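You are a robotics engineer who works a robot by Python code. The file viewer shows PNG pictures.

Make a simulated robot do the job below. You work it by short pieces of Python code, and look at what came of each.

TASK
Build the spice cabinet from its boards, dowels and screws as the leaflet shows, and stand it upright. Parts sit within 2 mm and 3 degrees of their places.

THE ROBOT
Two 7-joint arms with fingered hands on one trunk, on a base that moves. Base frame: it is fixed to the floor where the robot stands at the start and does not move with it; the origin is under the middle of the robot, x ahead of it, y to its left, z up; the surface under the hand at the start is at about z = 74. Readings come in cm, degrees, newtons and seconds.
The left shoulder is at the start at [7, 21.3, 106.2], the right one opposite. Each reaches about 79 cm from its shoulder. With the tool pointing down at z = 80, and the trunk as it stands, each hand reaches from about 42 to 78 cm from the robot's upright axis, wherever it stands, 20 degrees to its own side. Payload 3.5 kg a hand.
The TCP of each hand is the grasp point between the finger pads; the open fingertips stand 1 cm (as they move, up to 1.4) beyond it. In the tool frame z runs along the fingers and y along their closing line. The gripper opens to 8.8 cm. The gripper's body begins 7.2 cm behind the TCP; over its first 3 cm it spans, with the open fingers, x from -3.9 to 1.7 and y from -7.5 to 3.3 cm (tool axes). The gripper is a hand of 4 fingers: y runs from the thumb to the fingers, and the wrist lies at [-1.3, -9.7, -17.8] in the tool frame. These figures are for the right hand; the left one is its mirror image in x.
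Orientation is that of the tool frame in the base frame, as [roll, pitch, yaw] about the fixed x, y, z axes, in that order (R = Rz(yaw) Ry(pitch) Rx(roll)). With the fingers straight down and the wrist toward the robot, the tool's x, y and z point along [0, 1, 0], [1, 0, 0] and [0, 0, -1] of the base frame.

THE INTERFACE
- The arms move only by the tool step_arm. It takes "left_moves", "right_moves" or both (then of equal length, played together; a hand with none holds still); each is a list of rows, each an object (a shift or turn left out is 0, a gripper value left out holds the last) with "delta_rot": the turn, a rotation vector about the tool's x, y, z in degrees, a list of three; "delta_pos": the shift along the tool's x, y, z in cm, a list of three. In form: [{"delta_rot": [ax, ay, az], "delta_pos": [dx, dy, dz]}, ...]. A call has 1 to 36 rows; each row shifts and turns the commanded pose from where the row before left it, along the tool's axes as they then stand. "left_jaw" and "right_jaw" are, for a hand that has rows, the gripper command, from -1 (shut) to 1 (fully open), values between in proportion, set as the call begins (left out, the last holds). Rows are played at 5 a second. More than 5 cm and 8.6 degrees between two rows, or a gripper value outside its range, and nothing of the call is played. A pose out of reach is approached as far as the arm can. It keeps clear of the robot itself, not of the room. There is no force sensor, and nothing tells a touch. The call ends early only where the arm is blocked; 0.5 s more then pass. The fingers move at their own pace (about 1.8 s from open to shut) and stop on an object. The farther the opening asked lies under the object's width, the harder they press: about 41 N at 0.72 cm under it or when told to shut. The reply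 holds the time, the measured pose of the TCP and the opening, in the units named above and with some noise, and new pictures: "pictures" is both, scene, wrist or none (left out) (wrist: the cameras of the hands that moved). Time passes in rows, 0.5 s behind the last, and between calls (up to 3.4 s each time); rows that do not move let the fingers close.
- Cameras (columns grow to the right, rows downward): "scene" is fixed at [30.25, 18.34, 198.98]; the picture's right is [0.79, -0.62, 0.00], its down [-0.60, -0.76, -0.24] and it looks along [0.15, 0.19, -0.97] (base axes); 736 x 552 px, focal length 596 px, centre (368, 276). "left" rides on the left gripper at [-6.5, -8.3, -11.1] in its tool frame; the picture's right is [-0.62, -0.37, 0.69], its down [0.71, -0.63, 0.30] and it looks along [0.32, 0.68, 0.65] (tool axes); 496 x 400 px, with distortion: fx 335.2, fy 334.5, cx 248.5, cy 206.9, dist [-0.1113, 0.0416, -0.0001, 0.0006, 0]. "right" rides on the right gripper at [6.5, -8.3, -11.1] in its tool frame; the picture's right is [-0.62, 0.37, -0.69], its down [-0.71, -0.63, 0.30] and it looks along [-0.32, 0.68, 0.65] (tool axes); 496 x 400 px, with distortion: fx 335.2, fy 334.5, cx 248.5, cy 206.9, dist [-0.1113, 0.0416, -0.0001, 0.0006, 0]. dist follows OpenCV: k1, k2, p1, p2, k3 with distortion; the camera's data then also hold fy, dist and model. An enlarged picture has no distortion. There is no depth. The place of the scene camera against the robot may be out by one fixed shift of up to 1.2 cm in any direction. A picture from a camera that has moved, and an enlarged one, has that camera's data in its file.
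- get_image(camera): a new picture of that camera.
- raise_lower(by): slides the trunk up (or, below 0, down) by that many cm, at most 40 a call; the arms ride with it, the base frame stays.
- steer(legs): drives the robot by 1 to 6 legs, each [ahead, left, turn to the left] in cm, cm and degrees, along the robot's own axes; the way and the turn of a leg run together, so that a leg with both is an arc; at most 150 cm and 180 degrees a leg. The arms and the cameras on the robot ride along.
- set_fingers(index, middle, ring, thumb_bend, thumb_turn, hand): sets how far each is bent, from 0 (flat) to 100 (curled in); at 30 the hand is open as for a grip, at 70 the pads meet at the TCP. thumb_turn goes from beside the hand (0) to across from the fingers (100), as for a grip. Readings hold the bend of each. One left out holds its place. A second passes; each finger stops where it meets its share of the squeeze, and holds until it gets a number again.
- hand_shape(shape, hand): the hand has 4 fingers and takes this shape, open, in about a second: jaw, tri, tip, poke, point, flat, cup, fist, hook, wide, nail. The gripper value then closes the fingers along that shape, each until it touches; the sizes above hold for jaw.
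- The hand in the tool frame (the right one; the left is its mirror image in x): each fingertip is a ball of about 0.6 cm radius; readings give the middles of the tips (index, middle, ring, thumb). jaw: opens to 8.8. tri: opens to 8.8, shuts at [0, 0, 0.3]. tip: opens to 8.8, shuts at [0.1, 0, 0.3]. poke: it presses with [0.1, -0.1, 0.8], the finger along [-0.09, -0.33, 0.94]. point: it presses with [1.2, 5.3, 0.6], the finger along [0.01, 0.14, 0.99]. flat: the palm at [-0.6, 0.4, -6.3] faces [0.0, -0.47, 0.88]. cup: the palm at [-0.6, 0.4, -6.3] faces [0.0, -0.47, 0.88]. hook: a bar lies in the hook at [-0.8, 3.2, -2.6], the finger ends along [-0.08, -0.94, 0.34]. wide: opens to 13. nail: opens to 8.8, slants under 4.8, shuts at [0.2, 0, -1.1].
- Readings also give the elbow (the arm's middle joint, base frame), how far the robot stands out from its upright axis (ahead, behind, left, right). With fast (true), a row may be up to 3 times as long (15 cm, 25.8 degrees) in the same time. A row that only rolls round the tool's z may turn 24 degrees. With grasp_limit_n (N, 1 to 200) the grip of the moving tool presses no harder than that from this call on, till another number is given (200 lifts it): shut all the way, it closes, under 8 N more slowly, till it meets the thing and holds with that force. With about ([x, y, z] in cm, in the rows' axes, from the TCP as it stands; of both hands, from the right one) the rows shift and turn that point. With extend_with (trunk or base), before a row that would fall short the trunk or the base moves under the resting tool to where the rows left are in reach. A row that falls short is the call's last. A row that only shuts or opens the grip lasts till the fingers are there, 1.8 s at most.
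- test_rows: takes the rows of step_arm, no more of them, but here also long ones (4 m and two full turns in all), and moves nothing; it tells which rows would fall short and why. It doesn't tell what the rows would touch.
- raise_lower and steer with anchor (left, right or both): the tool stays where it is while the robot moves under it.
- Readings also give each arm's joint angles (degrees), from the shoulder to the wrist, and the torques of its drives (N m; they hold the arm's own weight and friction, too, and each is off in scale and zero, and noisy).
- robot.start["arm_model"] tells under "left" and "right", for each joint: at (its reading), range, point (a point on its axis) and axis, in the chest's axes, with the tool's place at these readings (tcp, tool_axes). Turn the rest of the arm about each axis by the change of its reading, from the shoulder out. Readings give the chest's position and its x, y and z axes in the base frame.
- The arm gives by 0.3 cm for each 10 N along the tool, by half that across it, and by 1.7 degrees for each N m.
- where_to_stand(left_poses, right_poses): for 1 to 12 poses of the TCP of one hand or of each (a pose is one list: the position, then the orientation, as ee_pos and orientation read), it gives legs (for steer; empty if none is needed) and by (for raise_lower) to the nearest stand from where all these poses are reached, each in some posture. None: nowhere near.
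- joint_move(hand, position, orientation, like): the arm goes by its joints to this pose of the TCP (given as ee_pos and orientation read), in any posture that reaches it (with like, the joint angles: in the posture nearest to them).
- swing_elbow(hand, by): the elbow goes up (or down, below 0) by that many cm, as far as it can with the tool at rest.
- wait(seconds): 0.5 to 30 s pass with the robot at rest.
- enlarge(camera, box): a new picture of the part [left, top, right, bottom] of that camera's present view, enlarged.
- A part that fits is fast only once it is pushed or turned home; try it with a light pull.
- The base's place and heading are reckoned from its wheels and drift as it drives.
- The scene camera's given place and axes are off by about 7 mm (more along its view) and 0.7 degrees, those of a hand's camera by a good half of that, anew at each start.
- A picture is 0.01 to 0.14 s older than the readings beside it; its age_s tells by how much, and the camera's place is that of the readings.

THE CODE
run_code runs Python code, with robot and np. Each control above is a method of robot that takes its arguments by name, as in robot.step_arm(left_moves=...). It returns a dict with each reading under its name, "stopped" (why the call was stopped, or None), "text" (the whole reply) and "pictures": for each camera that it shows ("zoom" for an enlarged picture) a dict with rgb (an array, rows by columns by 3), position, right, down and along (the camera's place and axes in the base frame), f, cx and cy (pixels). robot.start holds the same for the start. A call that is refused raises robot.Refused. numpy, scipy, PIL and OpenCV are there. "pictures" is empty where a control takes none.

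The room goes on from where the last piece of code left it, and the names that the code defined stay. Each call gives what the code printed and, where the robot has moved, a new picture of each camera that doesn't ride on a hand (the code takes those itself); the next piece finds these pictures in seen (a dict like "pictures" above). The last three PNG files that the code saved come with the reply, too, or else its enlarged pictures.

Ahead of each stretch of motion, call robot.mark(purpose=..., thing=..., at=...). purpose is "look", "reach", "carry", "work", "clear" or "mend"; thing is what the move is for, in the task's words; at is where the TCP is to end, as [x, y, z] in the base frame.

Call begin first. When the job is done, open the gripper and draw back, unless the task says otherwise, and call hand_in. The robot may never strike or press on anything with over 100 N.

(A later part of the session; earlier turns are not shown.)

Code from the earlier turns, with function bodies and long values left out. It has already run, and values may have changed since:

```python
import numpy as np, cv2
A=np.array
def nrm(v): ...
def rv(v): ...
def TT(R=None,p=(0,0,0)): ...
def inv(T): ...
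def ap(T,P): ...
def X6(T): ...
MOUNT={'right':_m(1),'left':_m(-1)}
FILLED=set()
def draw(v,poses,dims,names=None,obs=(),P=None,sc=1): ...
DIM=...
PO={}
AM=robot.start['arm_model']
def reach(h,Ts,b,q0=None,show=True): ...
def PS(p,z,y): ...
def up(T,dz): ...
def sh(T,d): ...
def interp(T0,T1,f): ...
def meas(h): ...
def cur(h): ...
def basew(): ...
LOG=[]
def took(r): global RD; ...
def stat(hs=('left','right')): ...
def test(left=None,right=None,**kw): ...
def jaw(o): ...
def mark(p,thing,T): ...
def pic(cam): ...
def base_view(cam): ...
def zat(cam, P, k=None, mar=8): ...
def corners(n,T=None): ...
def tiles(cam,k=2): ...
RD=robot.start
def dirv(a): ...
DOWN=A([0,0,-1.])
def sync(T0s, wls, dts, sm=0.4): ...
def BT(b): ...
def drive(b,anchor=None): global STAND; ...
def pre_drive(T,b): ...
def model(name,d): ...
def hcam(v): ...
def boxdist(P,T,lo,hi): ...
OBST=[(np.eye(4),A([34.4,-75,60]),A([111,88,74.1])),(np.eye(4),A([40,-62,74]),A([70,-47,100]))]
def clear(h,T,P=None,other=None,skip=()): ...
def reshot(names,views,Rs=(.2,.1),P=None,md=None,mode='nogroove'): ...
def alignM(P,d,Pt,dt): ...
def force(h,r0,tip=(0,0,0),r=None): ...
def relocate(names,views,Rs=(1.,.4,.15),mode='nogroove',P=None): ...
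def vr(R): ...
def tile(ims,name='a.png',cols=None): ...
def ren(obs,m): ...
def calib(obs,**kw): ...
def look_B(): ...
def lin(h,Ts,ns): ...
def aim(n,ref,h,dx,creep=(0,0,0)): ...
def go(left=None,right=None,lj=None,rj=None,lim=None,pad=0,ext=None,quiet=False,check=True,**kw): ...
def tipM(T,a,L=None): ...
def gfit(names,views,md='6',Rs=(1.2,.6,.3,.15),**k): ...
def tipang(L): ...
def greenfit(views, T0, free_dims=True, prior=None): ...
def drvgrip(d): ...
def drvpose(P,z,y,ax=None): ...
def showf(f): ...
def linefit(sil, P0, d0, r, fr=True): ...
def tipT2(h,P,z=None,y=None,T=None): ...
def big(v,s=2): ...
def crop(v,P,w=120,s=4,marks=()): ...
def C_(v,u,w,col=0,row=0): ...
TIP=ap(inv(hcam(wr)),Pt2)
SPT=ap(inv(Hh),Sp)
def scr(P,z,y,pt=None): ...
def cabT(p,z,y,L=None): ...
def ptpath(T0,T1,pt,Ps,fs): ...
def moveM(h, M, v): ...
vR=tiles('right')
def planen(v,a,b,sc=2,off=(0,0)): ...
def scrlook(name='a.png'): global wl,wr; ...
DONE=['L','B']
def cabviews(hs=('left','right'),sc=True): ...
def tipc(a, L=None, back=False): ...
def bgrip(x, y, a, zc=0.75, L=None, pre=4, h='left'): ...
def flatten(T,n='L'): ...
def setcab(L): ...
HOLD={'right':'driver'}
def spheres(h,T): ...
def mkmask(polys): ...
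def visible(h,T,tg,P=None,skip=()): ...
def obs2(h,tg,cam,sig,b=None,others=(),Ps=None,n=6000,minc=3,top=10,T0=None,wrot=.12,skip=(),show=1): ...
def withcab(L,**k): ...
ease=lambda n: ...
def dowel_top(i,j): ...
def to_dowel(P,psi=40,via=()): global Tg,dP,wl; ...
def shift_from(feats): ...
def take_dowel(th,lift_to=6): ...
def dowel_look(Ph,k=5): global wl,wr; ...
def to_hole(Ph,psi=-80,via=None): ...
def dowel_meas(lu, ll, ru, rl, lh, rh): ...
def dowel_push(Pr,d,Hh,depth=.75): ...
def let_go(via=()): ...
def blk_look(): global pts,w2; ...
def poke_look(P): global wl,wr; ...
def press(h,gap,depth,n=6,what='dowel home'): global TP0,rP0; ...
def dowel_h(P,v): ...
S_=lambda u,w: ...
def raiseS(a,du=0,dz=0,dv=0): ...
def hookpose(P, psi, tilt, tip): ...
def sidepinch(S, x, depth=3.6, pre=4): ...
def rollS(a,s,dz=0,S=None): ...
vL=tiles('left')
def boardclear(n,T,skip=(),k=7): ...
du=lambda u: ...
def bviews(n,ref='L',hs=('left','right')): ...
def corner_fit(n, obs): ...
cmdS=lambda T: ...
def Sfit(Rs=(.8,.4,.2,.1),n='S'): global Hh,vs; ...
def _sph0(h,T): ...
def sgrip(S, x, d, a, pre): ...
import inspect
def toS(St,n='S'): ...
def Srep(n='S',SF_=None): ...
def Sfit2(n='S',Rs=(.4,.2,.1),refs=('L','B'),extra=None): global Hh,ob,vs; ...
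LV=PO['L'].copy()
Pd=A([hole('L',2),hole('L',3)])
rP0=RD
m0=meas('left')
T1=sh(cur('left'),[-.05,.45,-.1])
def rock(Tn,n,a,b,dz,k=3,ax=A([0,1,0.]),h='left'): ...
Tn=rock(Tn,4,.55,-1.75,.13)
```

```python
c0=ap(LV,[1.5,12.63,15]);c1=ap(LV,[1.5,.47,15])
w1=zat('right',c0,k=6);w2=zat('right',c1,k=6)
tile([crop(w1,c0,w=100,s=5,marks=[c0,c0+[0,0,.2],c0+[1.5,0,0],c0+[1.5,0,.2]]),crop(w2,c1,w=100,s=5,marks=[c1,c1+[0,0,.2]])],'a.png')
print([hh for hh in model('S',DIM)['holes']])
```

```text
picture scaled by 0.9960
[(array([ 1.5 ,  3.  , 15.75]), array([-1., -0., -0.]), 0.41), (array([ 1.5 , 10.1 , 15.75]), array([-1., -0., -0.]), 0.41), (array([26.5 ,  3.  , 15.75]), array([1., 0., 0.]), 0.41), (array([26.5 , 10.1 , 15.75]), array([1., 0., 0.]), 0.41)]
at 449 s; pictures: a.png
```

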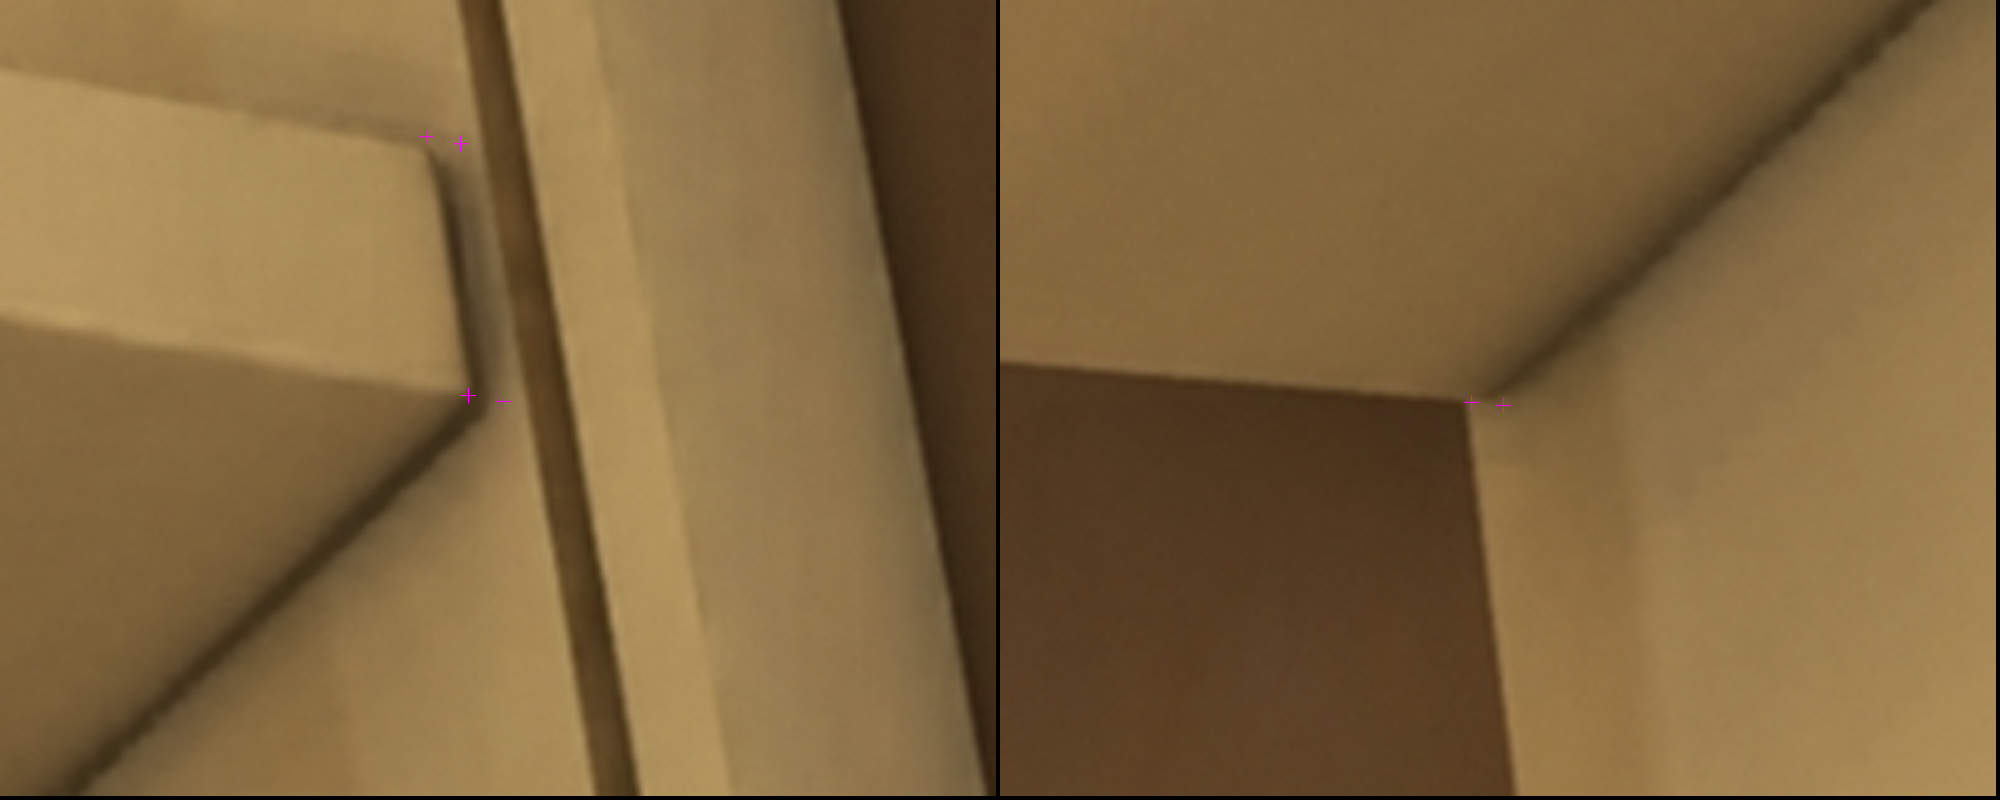

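```python
Tn=sh(Tn,[-.15,0,0])
Tn=rock(Tn,3,.45,-1.9,.06)
go(left=lin('left',[sh(Tn,[0,-.9,0])],[2]),pad=1)
print('F',force('left',rP0),'moved',(meas('left')[:3,3]-m0[:3,3]).round(2),RD['left_fingertips'][0])
def jointlook(c0,c1):
    global w1,w2
    w1=zat('right',c0,k=6);w2=zat('right',c1,k=6)
    tile([crop(w1,c0,w=100,s=4,marks=[c0,c0+[0,0,.2],c0+[1.5,0,0],c0+[1.5,0,.2]]),crop(w2,c1,w=100,s=4,marks=[c1,c1+[0,0,.2]])],'a.png')
jointlook(c0,c1)
```

```text
left t 453 p [ 52.26  -0.26 100.94] dp [-0.41 -0.77  3.25] dr [-1.92 -3.14 -0.51] open 0.01 q [127, 22, 55, 101, 36, 24, -22] elb [ 24.  29. 126.]
left t 454 p [ 52.62  -0.47 100.98] dp [-0.05  0.37  3.29] dr [-1.49 -3.17  0.17] open 0.01 q [126, 20, 56, 100, 37, 23, -21] elb [ 24.  28. 126.]
F [ -2.   -4.9 -44.4] moved [-0.28  0.11 -1.21] [-0.2, 0.21, 0.32]
at 454 s; pictures: scene, a.png
```

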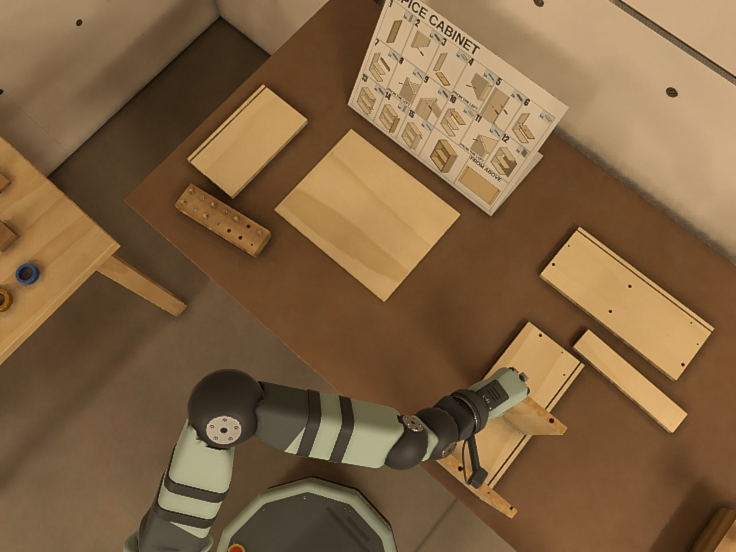

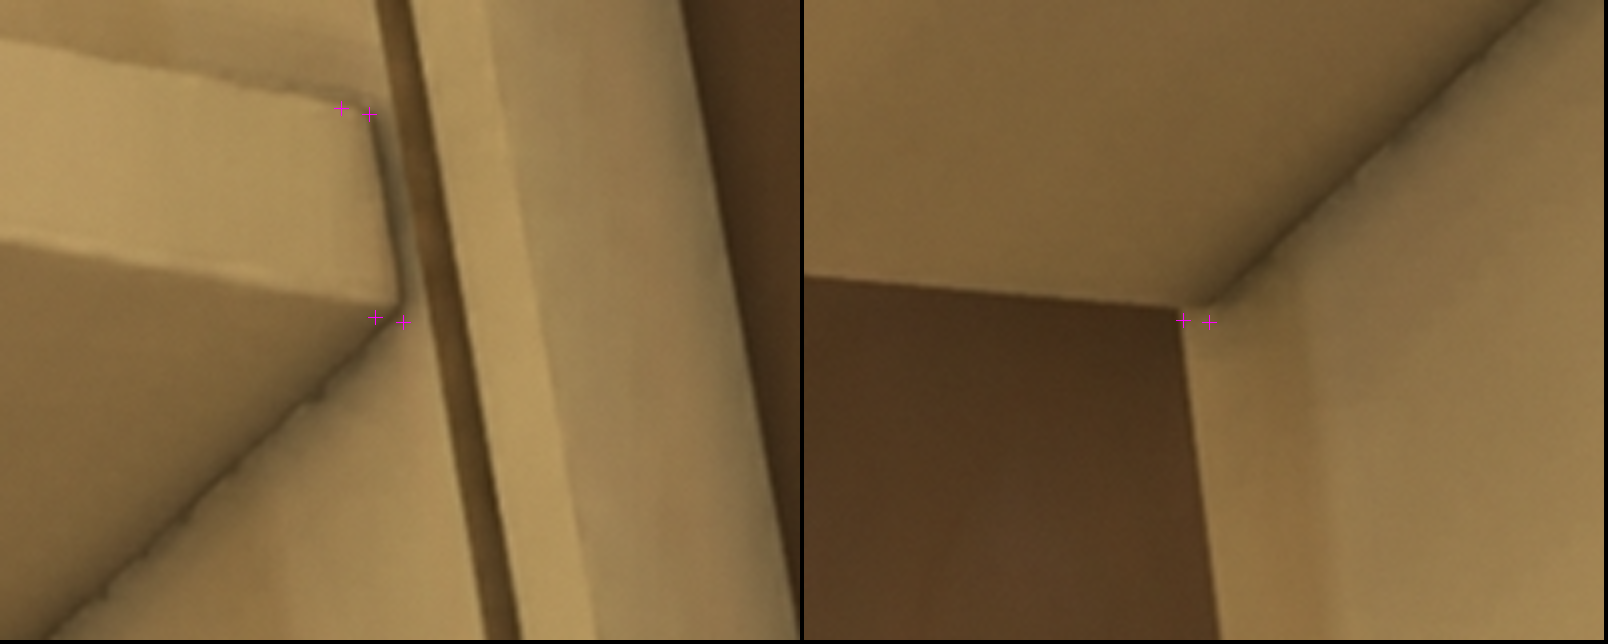

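```python
DONE.append('S');setcab(LV);FILLED|={('S',0),('S',1)}
G=bgrip(22.9,9,90,zc=15.75,pre=4)
def tiparc(G,L,a0,a1,n=24,shift=(0,0,0),s0=.55,s1=1.):
    out=[]
    for f in ease(n):
        g=np.clip((f-s0)/(s1-s0),0,1);g=g*g*(3-2*g)
        out.append(sh(tipc(a0+(a1-a0)*f,L)@G,A(shift,float)*g))
    return A(out)
arc=tiparc(G,LV,0,-90,shift=(0,-2.5,0))
LH=sh(tipc(-90,LV)@LV,[0,-2.5,0]);print(LH.round(2))
reach('left',[up(G,8),G]+list(arc[[8,12,16,23]]),basew(),RD['left_joint angles'])
print(min(clear('left',T,skip=('S','L','B')) for T in arc))
print(AM['left']['range']);print(corners('K').round(1)[::2],corners('Ra').round(1)[::2],corners('T').round(1)[::2],corners('blk').round(1)[::2])
print(model('Ra',DIM)['holes'],model('Ra',DIM)['lo'],model('Ra',DIM)['hi'],PO['Ra'].round(2))
```

```text
[[-1.000e-02 -0.000e+00  1.000e+00  3.705e+01]
 [ 1.000e+00 -0.000e+00  1.000e-02 -4.200e-01]
 [ 0.000e+00  1.000e+00  0.000e+00  7.398e+01]
 [ 0.000e+00  0.000e+00  0.000e+00  1.000e+00]]
 q [128. -10.  56.  56.  62. -19. -18.] err 0.0 mar 13 elb [ 24.  12. 127.] wr [ 43.  -5. 123.]
 q [119.  -6.  60.  64.  61.  -5. -15.] err 0.0 mar 17 elb [ 26.  14. 123.] wr [ 43.  -5. 115.]
 q [117.  37.  65.  96.  40.   4. -17.] err 0.0 mar 44 elb [ 25.  35. 121.] wr [ 43.  15. 113.]
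 q [105.  61.  64.  97.  14.  -8. -26.] err 0.0 mar 47 elb [ 19.  45. 113.] wr [ 43.  29. 105.]
 q [ 83.  62.  62.  81. -22. -26. -18.] err 0.0 mar 62 elb [ 18.  45. 107.] wr [43. 37. 93.]
 q [ 49.  46.  87.  46. -48. -46.   2.] err 0.0 mar 36 elb [19. 40. 95.] wr [43. 40. 81.]
0.9110800829588754
[[-66.0, 170.0], [-23.0, 147.0], [-147.0, 147.0], [2.0, 144.0], [-84.0, 84.0], [-115.0, 115.0], [-172.0, 172.0]]
[[54.9 28.1 74.3]
 [54.9 28.1 74. ]
 [80.9 28.2 74.3]
 [80.9 28.2 74. ]] [[ 72.9  -7.6  75.5]
 [ 72.9  -7.6  74. ]
 [ 71.8 -32.6  75.5]
 [ 71.8 -32.6  74. ]] [[75.6 68.9 75.5]
 [75.6 82.9 75.5]
 [50.6 68.9 75.5]
 [50.6 82.9 75.5]] [[43.7 55.4 74. ]
 [40.7 76.3 74. ]
 [49.9 56.3 74. ]
 [46.9 77.1 74. ]]
[(array([ 1.5 , 11.95, 29.8 ]), array([-1., -0., -0.]), 0.13), (array([26.5 , 11.95, 29.8 ]), array([1., 0., 0.]), 0.13)] [ 1.5 11.2 27.3] [26.5 12.7 32.3] [[-4.000e-02  0.000e+00  1.000e+00  4.565e+01]
 [-1.000e+00  0.000e+00 -4.000e-02 -4.930e+00]
 [ 0.000e+00 -1.000e+00  0.000e+00  8.668e+01]
 [ 0.000e+00  0.000e+00  0.000e+00  1.000e+00]]
at 454 s; pictures: none, as the robot has not moved
```

```python
G=bgrip(22.9,9.5,90,zc=15.75,pre=4)
T0=cur('left');mark('clear','shelf',up(T0,7))
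go(left=lin('left',[sh(T0,[0,.4,3.2]),sh(T0,[0,0,6.5])],[3,2]),quiet=True)
took(robot.hand_shape(shape='jaw',hand='left'))
mark('reach','shelf (to tip the cabinet)',G)
go(left=[up(G,6.8),(up(G,4.5),12),(G,10)],lj=jaw(3.4))
vs=bviews('S');reshot(['L','B','S'],vs,mode='sil',Rs=(.4,.2,.1),md='flat');Hh=hcam(vs[0]);print(X6(inv(LV)@PO['L']).round(2))
print('hand in cab',ap(inv(PO['L']),Hh[:3,3]).round(2),vr(inv(PO['L']@inv(LV)@G)[:3,:3]@Hh[:3,:3]).round(2))
tile([draw(pic('left'),PO,DIM,DONE),draw(vs[-2],PO,DIM,DONE),draw(vs[-1],PO,DIM,DONE)])
```

```text
left t 460 p [52.72 -6.94 96.94] dp [-0.19  0.29  0.06] dr [ 0.09 -0.21 -0.23] open 3.48 q [121, -7, 57, 65, 58, -7, -14] elb [ 25.  13. 124.]
edges 1768 med 0.013 p90 0.061 | pts 9 med 0.006 max 0.021
[ 0.    0.01  0.05 -0.09  0.   -0.  ]
hand in cab [22.85  9.39 15.57] [-0.19  0.01  0.09]
at 460 s; pictures: scene, a.png
```

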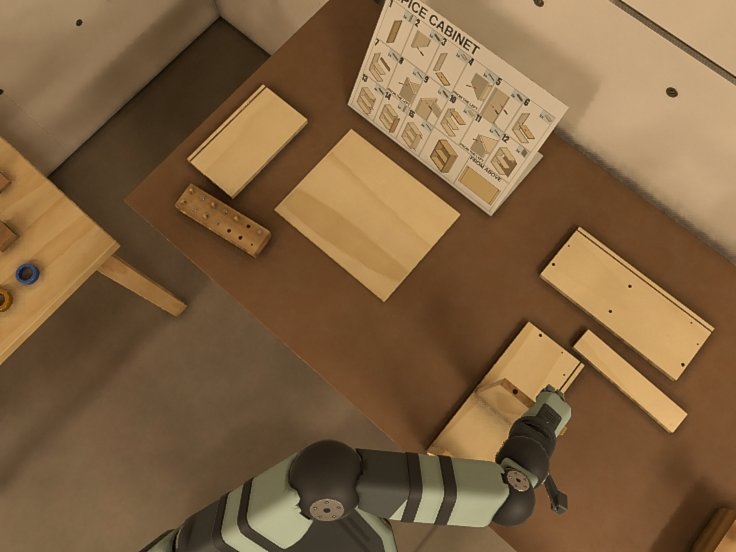

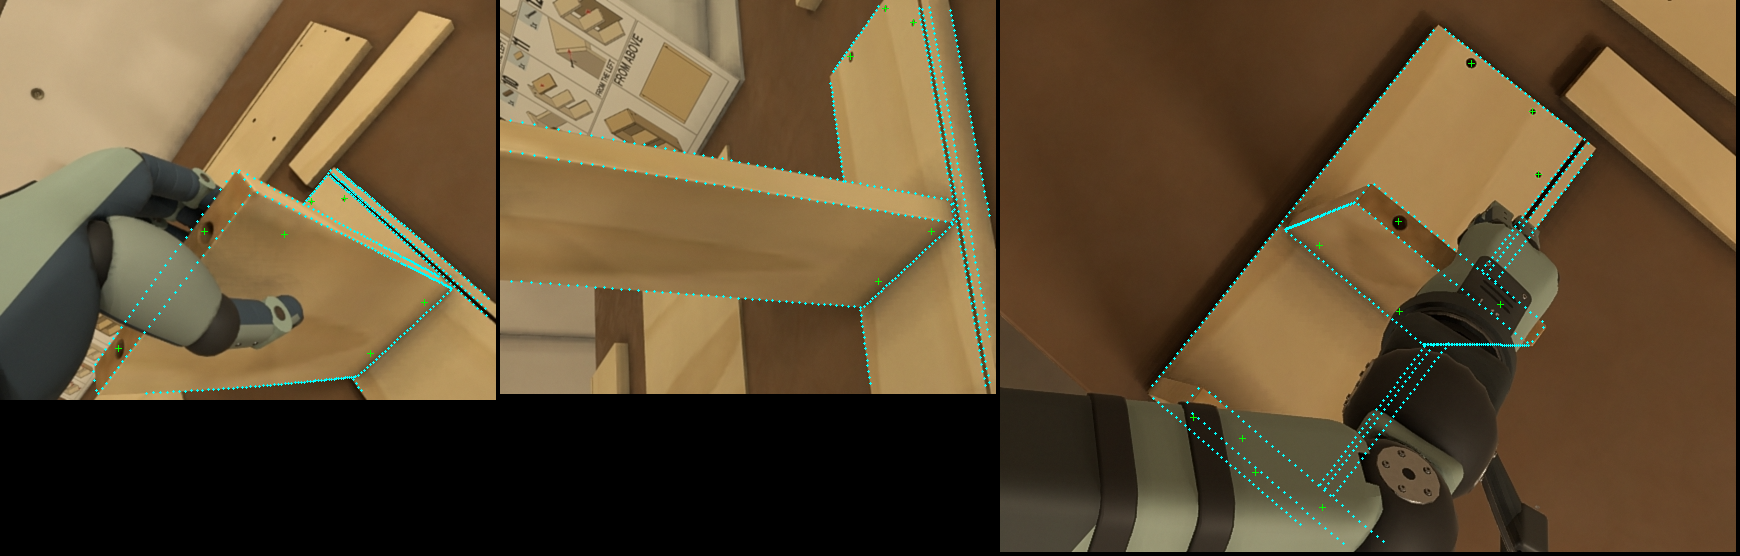

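```python
LV=PO['L'].copy()
go(left=lin('left',[sh(cur('left'),[.15,0,0])],[1]),lj=-1,lim=28,pad=5,quiet=True);print(RD['left_fingertips'])
G=cur('left')
arc=tiparc(G,LV,0,-90,shift=(0,-2.5,0));LH=sh(tipc(-90,LV)@LV,[0,-2.5,0])
mark('work','tip the cabinet onto its front',arc[-1]);r0=RD
go(left=arc,pad=1)
print(RD['left_fingertips'])
setcab(LH);vs=bviews('S');reshot(DONE,vs,mode='sil',Rs=(1.,.5,.2,.1),md='6');print(X6(inv(LH)@PO['L']).round(2))
tile([draw(pic('left'),PO,DIM,DONE),draw(vs[-2],PO,DIM,DONE),draw(vs[-1],PO,DIM,DONE)])
```

```text
[[-0.54, 1.0, 0.25], [0.76, 0.84, 0.3], [2.29, 0.73, -0.05], [-0.18, -1.26, 0.22]]
left t 467 p [52.78 23.33 83.77] dp [0.07 0.7  0.32] dr [ 0.23 -0.38  0.16] open 0.74 q [50, 46, 89, 44, -47, -48, 2] elb [19. 39. 96.]
[[-0.38, 0.88, 0.42], [0.91, 0.93, 0.28], [2.24, 0.78, 0.09], [0.13, -1.17, 0.2]]
edges 1190 med 0.018 p90 0.037 | pts 6 med 0.010 max 0.055
[ 0.71 -0.12 -0.12  0.07 -0.61  0.3 ]
at 467 s; pictures: scene, a.png
```

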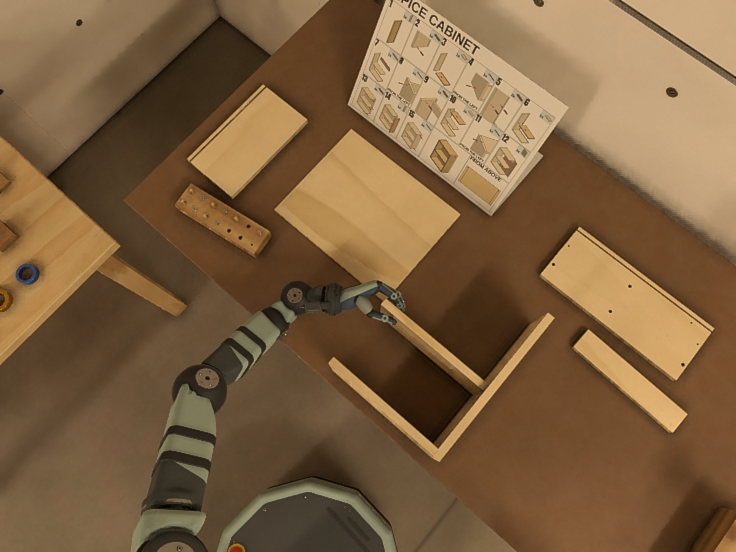

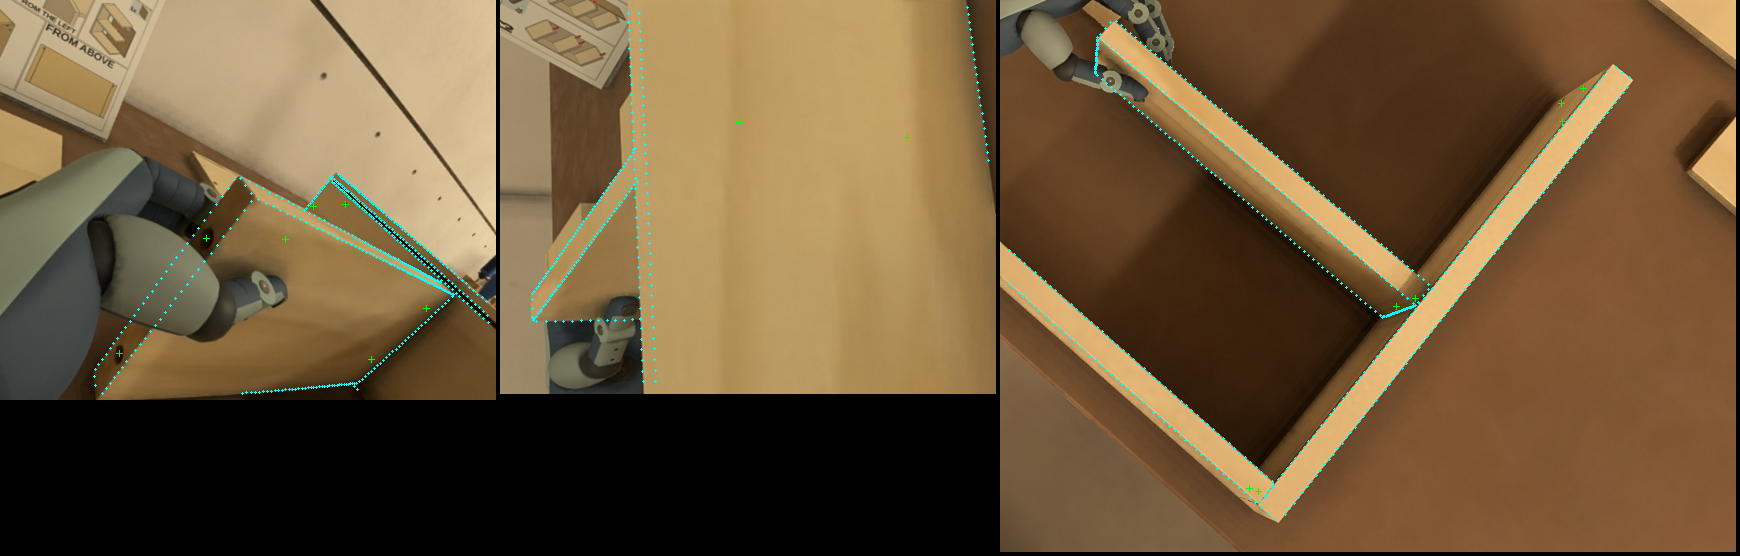

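```python
import linecache
ks=sorted([k for k in linecache.cache if k.startswith('code')],key=lambda s:int(s[4:]))
print(len(ks),ks[:3],ks[-3:])
SRC={int(k[4:]):''.join(linecache.cache[k][2]) for k in ks}
for i,s in SRC.items():
    if "mark(" in s and ('screw' in s): print(i,[l[l.index('mark('):][:70] for l in s.split('\n') if 'mark(' in l])
```

```text
232 ['code0', 'code1', 'code2'] ['code229', 'code230', 'code231']
97 ["mark('reach','powered screwdriver',gt+[0,0,-5.4])"]
101 ["mark('carry','powered screwdriver',up(cur('right'),9))"]
102 ["mark('reach','screw',drvpose(s0,DOWN,dirv(45)))"]
113 ["mark('reach','screw for the bottom',TR)"]
116 ["mark('reach','screw for the bottom',Th)"]
120 ["mark('carry','screw for the bottom',up(Tu,15))"]
121 ["mark('mend','screw for the bottom',Th)"]
124 ["mark('carry','screw for the bottom',T5)"]
125 ["mark('carry','screw for the bottom',up(T6,16))"]
128 ["mark('carry','screw for the bottom',TRp)"]
130 ["mark('carry','screw for the bottom',TRp)"]
131 ["mark('reach','bottom board (hold it while screwing)',Tl)"]
134 ["mark('work','screw into the bottom',sh(Tc0,X*3.7))"]
136 ["mark('mend','screw into the bottom',T1)"]
140 ["mark('work','screw into the bottom',sh(T1,X*2.5))"]
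143 ["mark('mend','screw into the bottom',sh(Tc0,X*1.0))"]
144 ["mark('work','screw into the bottom',sh(Tc0,X*2.7))"]
150 ["mark('clear','screwdriver out of the screw',sh(Tc0,X*0))"]
231 ['mark(" in s and (\'screw\' in s): print(i,[l[l.index(\'mark(\'):][:70] for']
at 467 s; pictures: none, as the robot has not moved
```

```python
for i in [109,110,111,112,127,128,129,130]: print('#',i);print(SRC[i][:1500])
print(X6(PO['blk']))
for k in LOG:
    if 150<k['time_s']<235 and k.get('robot x, y, heading'): pass
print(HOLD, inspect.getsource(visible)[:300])
```

```text
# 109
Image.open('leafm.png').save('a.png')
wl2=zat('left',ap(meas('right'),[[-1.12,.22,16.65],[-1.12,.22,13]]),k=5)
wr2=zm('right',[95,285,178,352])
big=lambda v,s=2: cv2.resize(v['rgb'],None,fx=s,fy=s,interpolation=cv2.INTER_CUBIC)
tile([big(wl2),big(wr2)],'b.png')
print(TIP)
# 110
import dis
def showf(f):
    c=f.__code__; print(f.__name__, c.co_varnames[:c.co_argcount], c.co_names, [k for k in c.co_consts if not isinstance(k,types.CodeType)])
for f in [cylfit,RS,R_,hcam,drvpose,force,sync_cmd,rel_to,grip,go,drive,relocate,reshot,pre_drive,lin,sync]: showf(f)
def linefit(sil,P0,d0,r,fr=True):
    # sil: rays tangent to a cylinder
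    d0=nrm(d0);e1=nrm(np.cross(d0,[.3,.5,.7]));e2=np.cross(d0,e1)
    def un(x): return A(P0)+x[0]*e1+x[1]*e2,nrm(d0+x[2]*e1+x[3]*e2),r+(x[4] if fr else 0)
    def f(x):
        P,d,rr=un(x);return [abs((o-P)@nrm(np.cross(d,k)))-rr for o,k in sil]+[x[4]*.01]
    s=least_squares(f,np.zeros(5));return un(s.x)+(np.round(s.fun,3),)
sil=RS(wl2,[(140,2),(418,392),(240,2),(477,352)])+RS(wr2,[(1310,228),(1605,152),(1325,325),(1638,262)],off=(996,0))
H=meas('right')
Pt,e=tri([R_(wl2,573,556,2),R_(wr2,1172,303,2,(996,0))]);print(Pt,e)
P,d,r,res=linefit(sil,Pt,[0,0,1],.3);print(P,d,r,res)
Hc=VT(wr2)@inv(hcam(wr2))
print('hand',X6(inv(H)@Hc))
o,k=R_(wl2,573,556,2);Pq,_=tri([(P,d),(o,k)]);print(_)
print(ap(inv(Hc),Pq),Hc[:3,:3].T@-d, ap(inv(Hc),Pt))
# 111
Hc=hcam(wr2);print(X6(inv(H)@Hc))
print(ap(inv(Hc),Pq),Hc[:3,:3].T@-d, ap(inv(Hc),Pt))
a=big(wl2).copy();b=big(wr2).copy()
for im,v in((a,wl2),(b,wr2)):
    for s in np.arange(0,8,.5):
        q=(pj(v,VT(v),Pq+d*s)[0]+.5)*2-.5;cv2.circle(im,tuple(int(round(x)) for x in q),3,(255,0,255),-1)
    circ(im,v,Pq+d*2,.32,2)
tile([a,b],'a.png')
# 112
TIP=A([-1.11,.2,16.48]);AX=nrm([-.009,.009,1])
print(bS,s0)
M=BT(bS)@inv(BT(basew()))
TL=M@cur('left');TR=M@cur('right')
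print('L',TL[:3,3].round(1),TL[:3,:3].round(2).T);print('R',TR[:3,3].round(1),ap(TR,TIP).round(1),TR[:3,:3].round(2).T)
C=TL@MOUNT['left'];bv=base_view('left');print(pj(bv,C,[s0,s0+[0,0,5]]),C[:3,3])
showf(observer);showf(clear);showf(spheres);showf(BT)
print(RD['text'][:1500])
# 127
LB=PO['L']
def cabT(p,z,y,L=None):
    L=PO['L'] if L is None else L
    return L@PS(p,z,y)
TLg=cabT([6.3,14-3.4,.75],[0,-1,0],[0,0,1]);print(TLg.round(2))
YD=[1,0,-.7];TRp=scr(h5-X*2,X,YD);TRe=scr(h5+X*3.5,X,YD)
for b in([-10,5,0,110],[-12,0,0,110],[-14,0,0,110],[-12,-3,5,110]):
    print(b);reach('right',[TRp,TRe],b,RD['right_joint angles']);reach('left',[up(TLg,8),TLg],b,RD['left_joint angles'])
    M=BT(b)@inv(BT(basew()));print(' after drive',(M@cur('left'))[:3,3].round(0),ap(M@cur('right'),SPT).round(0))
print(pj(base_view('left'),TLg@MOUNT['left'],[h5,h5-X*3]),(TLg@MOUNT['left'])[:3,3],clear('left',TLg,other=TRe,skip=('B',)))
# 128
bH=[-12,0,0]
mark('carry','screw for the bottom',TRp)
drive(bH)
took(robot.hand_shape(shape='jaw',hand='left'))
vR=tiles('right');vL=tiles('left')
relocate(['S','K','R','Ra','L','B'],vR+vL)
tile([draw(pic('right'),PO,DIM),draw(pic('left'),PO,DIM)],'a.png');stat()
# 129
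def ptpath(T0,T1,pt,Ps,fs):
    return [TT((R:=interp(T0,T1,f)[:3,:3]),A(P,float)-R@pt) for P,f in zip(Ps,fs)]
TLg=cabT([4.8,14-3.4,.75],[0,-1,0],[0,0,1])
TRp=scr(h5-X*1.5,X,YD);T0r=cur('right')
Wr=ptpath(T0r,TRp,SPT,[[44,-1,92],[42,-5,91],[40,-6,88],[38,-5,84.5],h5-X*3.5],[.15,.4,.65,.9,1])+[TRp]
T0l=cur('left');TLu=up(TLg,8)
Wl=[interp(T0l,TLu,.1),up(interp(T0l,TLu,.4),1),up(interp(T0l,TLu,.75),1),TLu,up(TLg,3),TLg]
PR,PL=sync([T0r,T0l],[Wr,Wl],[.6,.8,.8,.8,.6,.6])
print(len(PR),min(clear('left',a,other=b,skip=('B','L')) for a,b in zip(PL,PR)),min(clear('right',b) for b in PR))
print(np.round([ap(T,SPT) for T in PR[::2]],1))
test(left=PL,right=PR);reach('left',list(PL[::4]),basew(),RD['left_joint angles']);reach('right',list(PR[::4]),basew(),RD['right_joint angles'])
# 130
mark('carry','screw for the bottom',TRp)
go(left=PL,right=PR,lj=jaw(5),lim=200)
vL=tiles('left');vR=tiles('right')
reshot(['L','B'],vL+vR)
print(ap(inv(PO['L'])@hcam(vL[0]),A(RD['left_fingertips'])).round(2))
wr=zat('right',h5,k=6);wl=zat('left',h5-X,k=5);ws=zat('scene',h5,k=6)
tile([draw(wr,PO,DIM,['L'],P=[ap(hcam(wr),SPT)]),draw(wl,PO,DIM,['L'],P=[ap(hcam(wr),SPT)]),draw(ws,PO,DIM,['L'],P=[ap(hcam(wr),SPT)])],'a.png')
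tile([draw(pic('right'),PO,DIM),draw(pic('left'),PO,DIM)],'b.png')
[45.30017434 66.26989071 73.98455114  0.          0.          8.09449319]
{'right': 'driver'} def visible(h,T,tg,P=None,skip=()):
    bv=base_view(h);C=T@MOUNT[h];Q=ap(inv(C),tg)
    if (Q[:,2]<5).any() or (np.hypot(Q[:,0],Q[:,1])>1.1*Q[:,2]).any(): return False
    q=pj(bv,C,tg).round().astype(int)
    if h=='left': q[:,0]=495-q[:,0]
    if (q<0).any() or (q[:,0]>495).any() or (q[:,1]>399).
at 467 s; pictures: none, as the robot has not moved
```

```python
setcab(flatten(PO['L']));LH=PO['L'].copy();print(X6(LH).round(2))
sA=ap(PO['blk'],[1.5,-9,4.02]);print(sA)
bS4=[-2,25,30,110]
TRs=tipT2('right',sA+[0,0,.8],DOWN,dirv(45))
reach('right',[up(TRs,14),TRs],bS4,RD['right_joint angles'])
Tl0=BT(bS4)@inv(BT(basew()))@cur('left');print(Tl0[:3,3])
for k in LOG:
    if abs(k['robot x, y, heading'][2]-LOG[-1]['robot x, y, heading'][2]-35)<6 and k['left_shape']: last=k
print(last['time_s'],last['left_ee_pos'],last['left_orientation'],last['left_joint angles'],last['right_joint angles'])
tg=A([sA,sA+[0,0,3]])
TLo=obs2('left',tg,A([44,75,88.]),A([6,5,2.5]),b=bS4,others=[TRs,up(TRs,14)],T0=PS([0,0,0],[.6,-.3,-.7],[.7,-.3,.6]),wrot=.05)
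```

```text
[36.98  0.24 73.98 69.28 69.29 69.29]
[48.05248484 57.57076506 78.00455114]
 q [133.  -4.  60.  61.  57. -25. -31.] err 0.0 mar 19 elb [ 32.  25. 129.] wr [ 42.  50. 127.]
 q [118.   1.  64.  75.  54.  -2. -27.] err 0.0 mar 24 elb [ 37.  25. 123.] wr [ 42.  50. 113.]
[35.6203248  77.67740587 83.44906389]
214.8 [10.34, 72.37, 100.13] [160.5, 5.1, 110.1] [158.6, 89.3, 44.9, 137.9, 54.4, 7.9, -56.9] [150.7, -10.5, 36.6, 74.5, 25.4, -36.7, -3.3]
no pose 71
at 467 s; pictures: none, as the robot has not moved
```

```python
def obs3(h,tg,cam,sig,b,others=(),Ps=None,n=8000,minc=3,top=40,T0=None,wrot=.05,skip=(),q0=None,show=1,minm=12):
    rng=np.random.default_rng(1);T0=cur(h) if T0 is None else T0;tg=np.atleast_2d(tg);C=[];Ps=Ps or [PO];q0=q0 or RD[h+'_joint angles']
    bv=base_view(h)
    for i in range(n):
        c=A(cam)+rng.normal(size=3)*sig
        R=rv(rng.normal(size=3)*rng.choice([15,35,60]))@T0[:3,:3]
        # turn so that the targets fall somewhere in the picture
        d=nrm(MOUNT[h][:3,:3]@[rng.uniform(-.65,.65),rng.uniform(-.55,.55),1]);R=alignM(np.zeros(3),R@d,np.zeros(3),tg.mean(0)-c)[:3,:3]@R
        T=TT(R,c-R@MOUNT[h][:3,3])
        s=np.linalg.norm((c-cam)/sig)*2+wrot*np.linalg.norm(vr(R@T0[:3,:3].T))
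        C.append((s,i,T))
    C.sort(key=lambda x:x[0]);best=None;k=0
    for s,i,T in C:
        if not visible(h,T,tg,Ps[0],skip): continue
        if min(clear(h,T,P=P) for P in Ps)<minc or any(clear(h,T,P=Ps[0],other=o)<minc for o in others): continue
        m=reach(h,[T],b,q0,show=False);sc=s-.25*min(m,25);k+=1
        if m>minm and(best is None or sc<best[0]): best=(sc,T,m)
        if k>=top and best is not None or k>150: break
    if best is None: print('no pose',k);return None
    T=best[1]
    if show: print(k,'TCP',T[:3,3].round(1),'z',T[:3,2].round(2),'y',T[:3,1].round(2),'cam',(T@MOUNT[h])[:3,3].round(1),'rot %.0f'%np.linalg.norm(vr(T[:3,:3]@T0[:3,:3].T)));reach(h,[T],b,q0)
    return T
print((TRs@MOUNT['right'])[:3,3])
TLo=obs3('left',tg,A([36,74,88.]),A([6,6,3]),bS4,others=[TRs,up(TRs,14)],T0=Tl0)
```

```text
[ 37.07683845  56.80807667 106.71791725]
40 TCP [43.7 69.7 83.8] z [ 0.48 -0.88 -0.04] y [0.87 0.48 0.1 ] cam [30.6 74.9 89.9] rot 7
 q [ 58.  36.  79.  47. -43. -41.  -3.] err 0.0 mar 41 elb [ 4. 71. 96.] wr [27. 81. 82.]
at 467 s; pictures: none, as the robot has not moved
```

```python
TLo=obs3('left',tg,A([30,77,96.]),A([4,4,1.5]),bS4,others=[TRs,up(TRs,14)],T0=up(Tl0,6),minc=6.5)
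b0=basew();TLp=pre_drive(TLo,bS4);TRp_=pre_drive(up(TRs,15),bS4)
print(TLp[:3,3],TRp_[:3,3],ap(TRp_,TIP))
T0l=cur('left');T0r=cur('right')
def drivecheck(b1,Tl,Tr,b0=None,n=9,extra=None):
    b0=basew() if b0 is None else b0;o=[]
    for f in np.linspace(0,1,n):
        M=BT(A(b0[:3])*(1-f)+A(b1[:3])*f)@inv(BT(b0));o.append([clear('left',M@Tl),clear('right',M@Tr),tipclear(M@Tr)])
    print(np.round(o,1).T)
def tipclear(T,P=None,pts=None):
    P=P or PO;c=ap(T,[SPT,TIP,[-1,.2,12],[-1,.2,7],[-1,.2,3]] if pts is None else pts);r=A([0,.4,.4,2.8,2.8]) if pts is None else 0
    d=[(boxdist(c,*o)-r).min() for o in OBST]+[(boxdist(c,P[n],model(n,DIM)['lo'],model(n,DIM)['hi'])-r).min() for n in P if '@' not in n]
    return min(d)
drivecheck(bS4,TLp,TRp_)
Wl=[T0l,sh(T0l,[0,3,.3]),sh(T0l,[0,6,2]),interp(sh(T0l,[0,7,4]),TLp,.5),TLp]
Wr=ptpath(T0r,TRp_,TIP,[ap(T0r,TIP)+[0,-1,1.5],ap(T0r,TIP)+[3,-1,4],[39,-15,96],[45,-8,95.5]],[.05,.25,.5,.8])+[TRp_]
PR,PL=sync([T0r,T0l],[Wr,Wl],[.6,.7,.7,.7,.7])
print(len(PR),[round(clear('left',a,other=b,skip=('S',)),1) for a,b in zip(PL,PR)],[round(min(clear('right',b),tipclear(b)),1) for b in PR])
test(left=PL,right=PR);reach('right',list(PR[::4]),basew(),RD['right_joint angles'])
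```

```text
40 TCP [41.2 74.1 87. ] z [ 0.52 -0.8  -0.3 ] y [0.85 0.52 0.08] cam [29.  76.7 95.9] rot 18
 q [ 79.  51.  60.  68. -29. -29. -13.] err 0.0 mar 55 elb [  0.  76. 105.] wr [24. 84. 90.]
[55.22539554 16.50967635 86.99681595] [ 51.15157846  -0.17279044 110.48562703] [51.39456614 -0.96464035 93.80455114]
[[-1.5  0.7  4.9  8.   8.1  8.1  7.8  7.7  7.7]
 [ 6.2  7.4  7.4  7.4  7.6 11.7 17.9 17.9 16.9]
 [ 3.1  4.2  4.2  4.2  4.8 10.5 16.7 14.8 13.8]]
19 [np.float64(1.4), np.float64(1.4), np.float64(1.4), np.float64(1.4), np.float64(1.5), np.float64(1.6), np.float64(1.7), np.float64(2.0), np.float64(2.4), np.float64(2.9), np.float64(3.6), np.float64(4.7), np.float64(5.9), np.float64(7.1), np.float64(8.1), np.float64(7.5), np.float64(6.3), np.float64(5.5), np.float64(5.3)] [np.float64(7.0), np.float64(6.7), np.float64(6.2), np.float64(5.5), np.float64(4.5), np.float64(3.4), np.float64(2.9), np.float64(4.3), np.float64(7.7), np.float64(11.9), np.float64(14.0), np.float64(12.4), np.float64(10.7), np.float64(9.2), np.float64(7.7), np.float64(5.9), np.float64(4.3), np.float64(3.4), np.float64(3.1)]
19 rows: every row is in reach
left fingertips at the last pose, as now bent (base frame): [[52.1, 25.7, 87.3], [52.1, 26.1, 86.1], [52.1, 26.8, 84.8], [50.0, 25.7, 86.7]]
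right fingertips at the last pose, as now bent (base frame): [[50.9, 9.6, 110.3], [53.1, 8.8, 110.1], [53.5, 7.7, 110.5], [48.6, 7.4, 110.3]]
 q [ 99.  91.  60.  95.  21. -50.   2.] err 0.0 mar 49 elb [ -3. -50. 109.] wr [ 23. -53.  96.]
 q [106.  88.  67.  92.  41. -49.  -9.] err 0.0 mar 43 elb [ -1. -50. 110.] wr [ 25. -54. 102.]
 q [127.  70.  63.  90.  55. -40. -18.] err 0.0 mar 29 elb [  5. -48. 117.] wr [ 33. -46. 116.]
 q [135.  40.  64.  88.  56. -30. -20.] err 0.0 mar 28 elb [ 13. -39. 127.] wr [ 38. -28. 127.]
 q [136.   4.  61.  68.  56. -26. -27.] err 0.0 mar 27 elb [ 19. -22. 130.] wr [ 41.  -8. 129.]
at 467 s; pictures: scene
```

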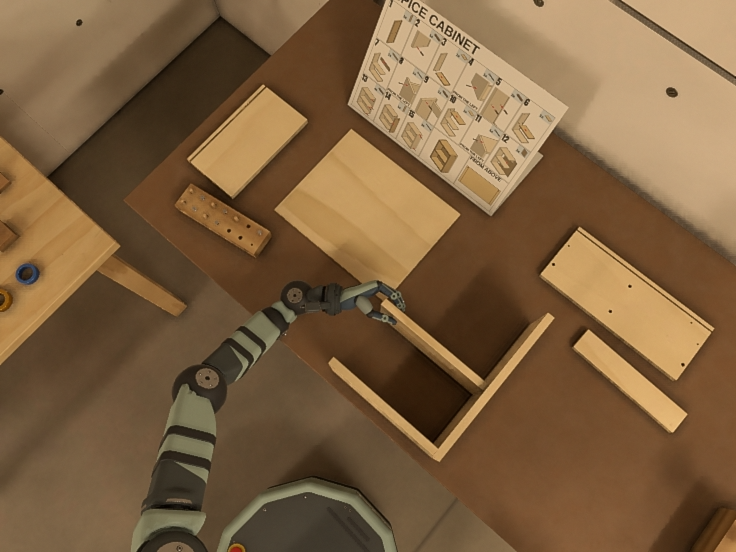

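```python
TLp=up(pre_drive(TLo,bS4),9);drivecheck(bS4,TLp,TRp_)
T0l=sh(cur('left'),[0,.7,.2])
Wl=[T0l,sh(T0l,[0,.5,3]),sh(T0l,[0,0,8]),interp(sh(T0l,[0,0,11]),TLp,.5),TLp]
PR,PL=sync([T0r,cur('left')],[Wr,Wl],[.7,.7,.7,.7,.7])
print(len(PR),np.round([clear('left',a,other=b) for a,b in zip(PL,PR)],1))
mark('reach','screw for the rail',TRs)
go(left=PL,right=PR,lj=jaw(4.5))
drive(bS4)
vR=tiles('right');vL=tiles('left')
relocate(['T','K','blk'],vR+vL)
tile([draw(pic('right'),PO,DIM),draw(pic('left'),PO,DIM)],'a.png');stat()
```

```text
[[ 7.5  8.   9.7 14.8 17.1 16.9 16.7 16.7 16.7]
 [ 6.2  7.4  7.4  7.4  7.6 11.7 17.9 17.9 16.9]
 [ 3.1  4.2  4.2  4.2  4.8 10.5 16.7 14.8 13.8]]
20 [-0.7 -0.6 -0.4 -0.2 -0.   0.1  0.2  0.3  0.3  0.6  1.3  2.2  3.2  4.4
  5.3  6.   6.4  6.9  7.4  7.5]
Traceback (most recent call last):
  File "code238", line 7, in <module>
    go(left=PL,right=PR,lj=jaw(4.5))
    ~~^^^^^^^^^^^^^^^^^^^^^^^^^^^^^^
  File "code90", line 16, in go
    r=took(robot.step_arm(**a))
           ~~~~~~~~~~~~~~^^^^^
Refused: row 14 steps farther than a row can; nothing moved
at 467 s; pictures: scene
```

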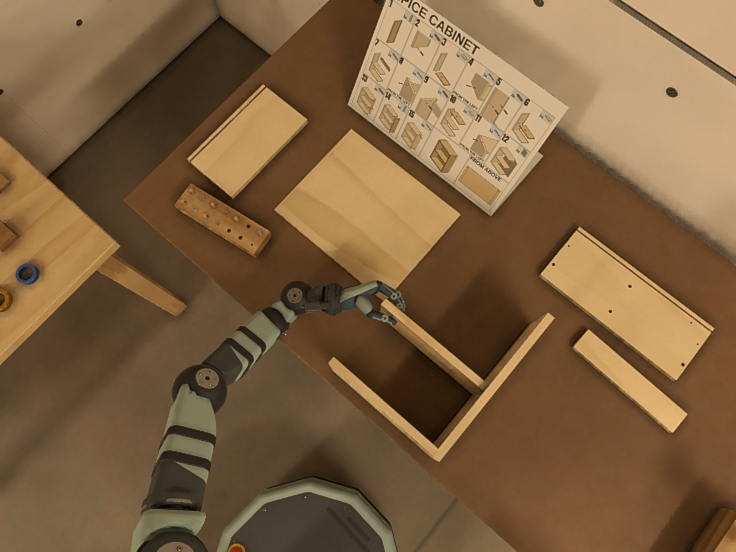

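```python
def maxstep(T0,P):
    P=[T0]+list(P);return max(np.linalg.norm(a[:3,3]-b[:3,3]) for a,b in zip(P,P[1:])),max(np.linalg.norm(vr(a[:3,:3].T@b[:3,:3])) for a,b in zip(P,P[1:]))
def sync2(Wr,Wl,dts,sm=.4):
    dts=A(dts,float)
    for k in range(30):
        PR,PL=sync([cur('right'),cur('left')],[Wr,Wl],dts,sm)
        s=[maxstep(cur('right'),PR),maxstep(cur('left'),PL)]
        if max(x[0] for x in s)<4.8 and max(x[1] for x in s)<8.3: return PR,PL
        dts=dts*1.06
PR,PL=sync2(Wr,Wl,[.7,.7,.8,1.,.8]);print(len(PR))
go(left=PL,right=PR,lj=jaw(4.5))
drive(bS4)
vR=tiles('right');vL=tiles('left')
relocate(['T','K','blk'],vR+vL)
tile([draw(pic('right'),PO,DIM),draw(pic('left'),PO,DIM)],'a.png');stat()
```

```text
22
left t 473 p [55.13 16.77 96.07] dp [-0.09  0.26  0.07] dr [ 0.04 -0.24  0.04] open 4.39 q [92, 58, 64, 80, -14, -28, -15] elb [ 20.  44. 109.]
right t 473 p [ 51.02  -0.18 110.48] dp [-0.13 -0.   -0.01] dr [0.07 0.1  0.  ] open 2.44 q [133, -5, 64, 56, 62, -25, -35] elb [ 19. -18. 129.]
base [ -2.8  25.6  29.9 109.9]
edges 358 med 0.012 p90 0.061 | pts 1 med 0.015 max 0.038
stand 10 shift at work [ 0.39 -0.07 -0.  ] yaw 0.51 [0.1  0.05 0.07]
left t 475 p [40.29 74.91 96.14] dp [0.03 0.41 0.14] dr [ 0.21  0.04 -0.13] open 4.39 q [92, 58, 64, 80, -14, -28, -15] elb [ -4.  76. 109.]
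right t 475 p [ 46.58  58.68 110.56] dp [-0.    0.14  0.07] dr [ 0.   -0.02  0.  ] open 2.44 q [133, -5, 64, 57, 62, -24, -35] elb [ 31.  26. 129.]
at 475 s; pictures: scene, a.png
```

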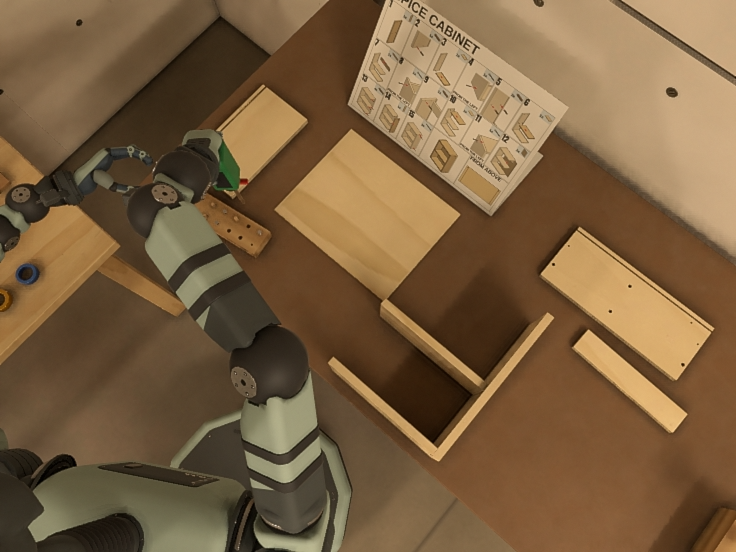

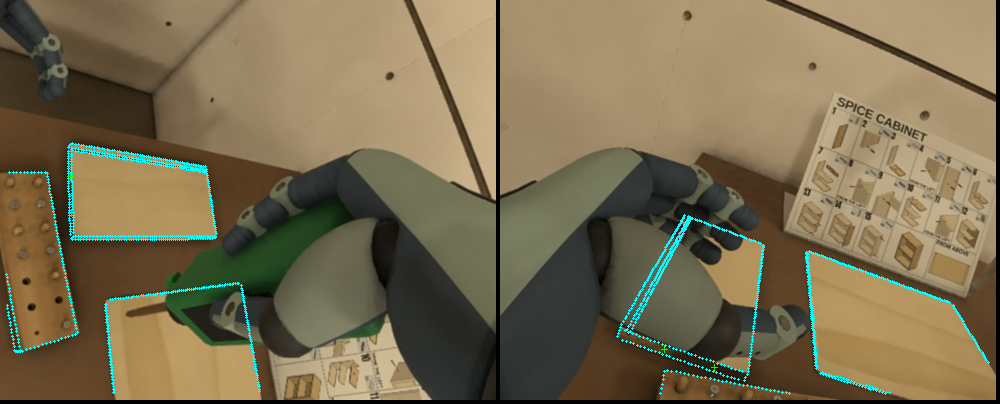

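```python
go(right=[up(TRs,5),(up(TRs,1.3),8)],left=[(TLo,8)])
tp=ap(meas('right'),TIP)
wr=zat('right',[sA,tp,tp+[0,0,5]],mar=12);wl=zat('left',[sA,tp,tp+[0,0,5]],mar=12)
tile([big(draw(wr,PO,DIM,[],P=[sA,ap(hcam(wr),TIP)])),big(draw(wl,PO,DIM,[],P=[sA,ap(hcam(wr),TIP)]))],'a.png');print(RD['right_fingertips'])
```

```text
left t 478 p [41.3  74.4  87.08] dp [0.11 0.31 0.08] dr [-0.17 -0.11 -0.35] open 4.39 q [78, 50, 65, 67, -25, -30, -15] elb [ -1.  75. 105.]
right t 478 p [47.29 58.18 96.7 ] dp [-0.11  0.1  -0.09] dr [-0.21  0.19 -0.21] open 2.44 q [121, 2, 62, 74, 53, -5, -26] elb [ 36.  25. 124.]
[[0.68, 1.03, 0.08], [-0.96, 2.83, 0.31], [-2.14, 2.82, -0.12], [-0.7, -1.95, 0.09]]
at 478 s; pictures: scene, a.png
```

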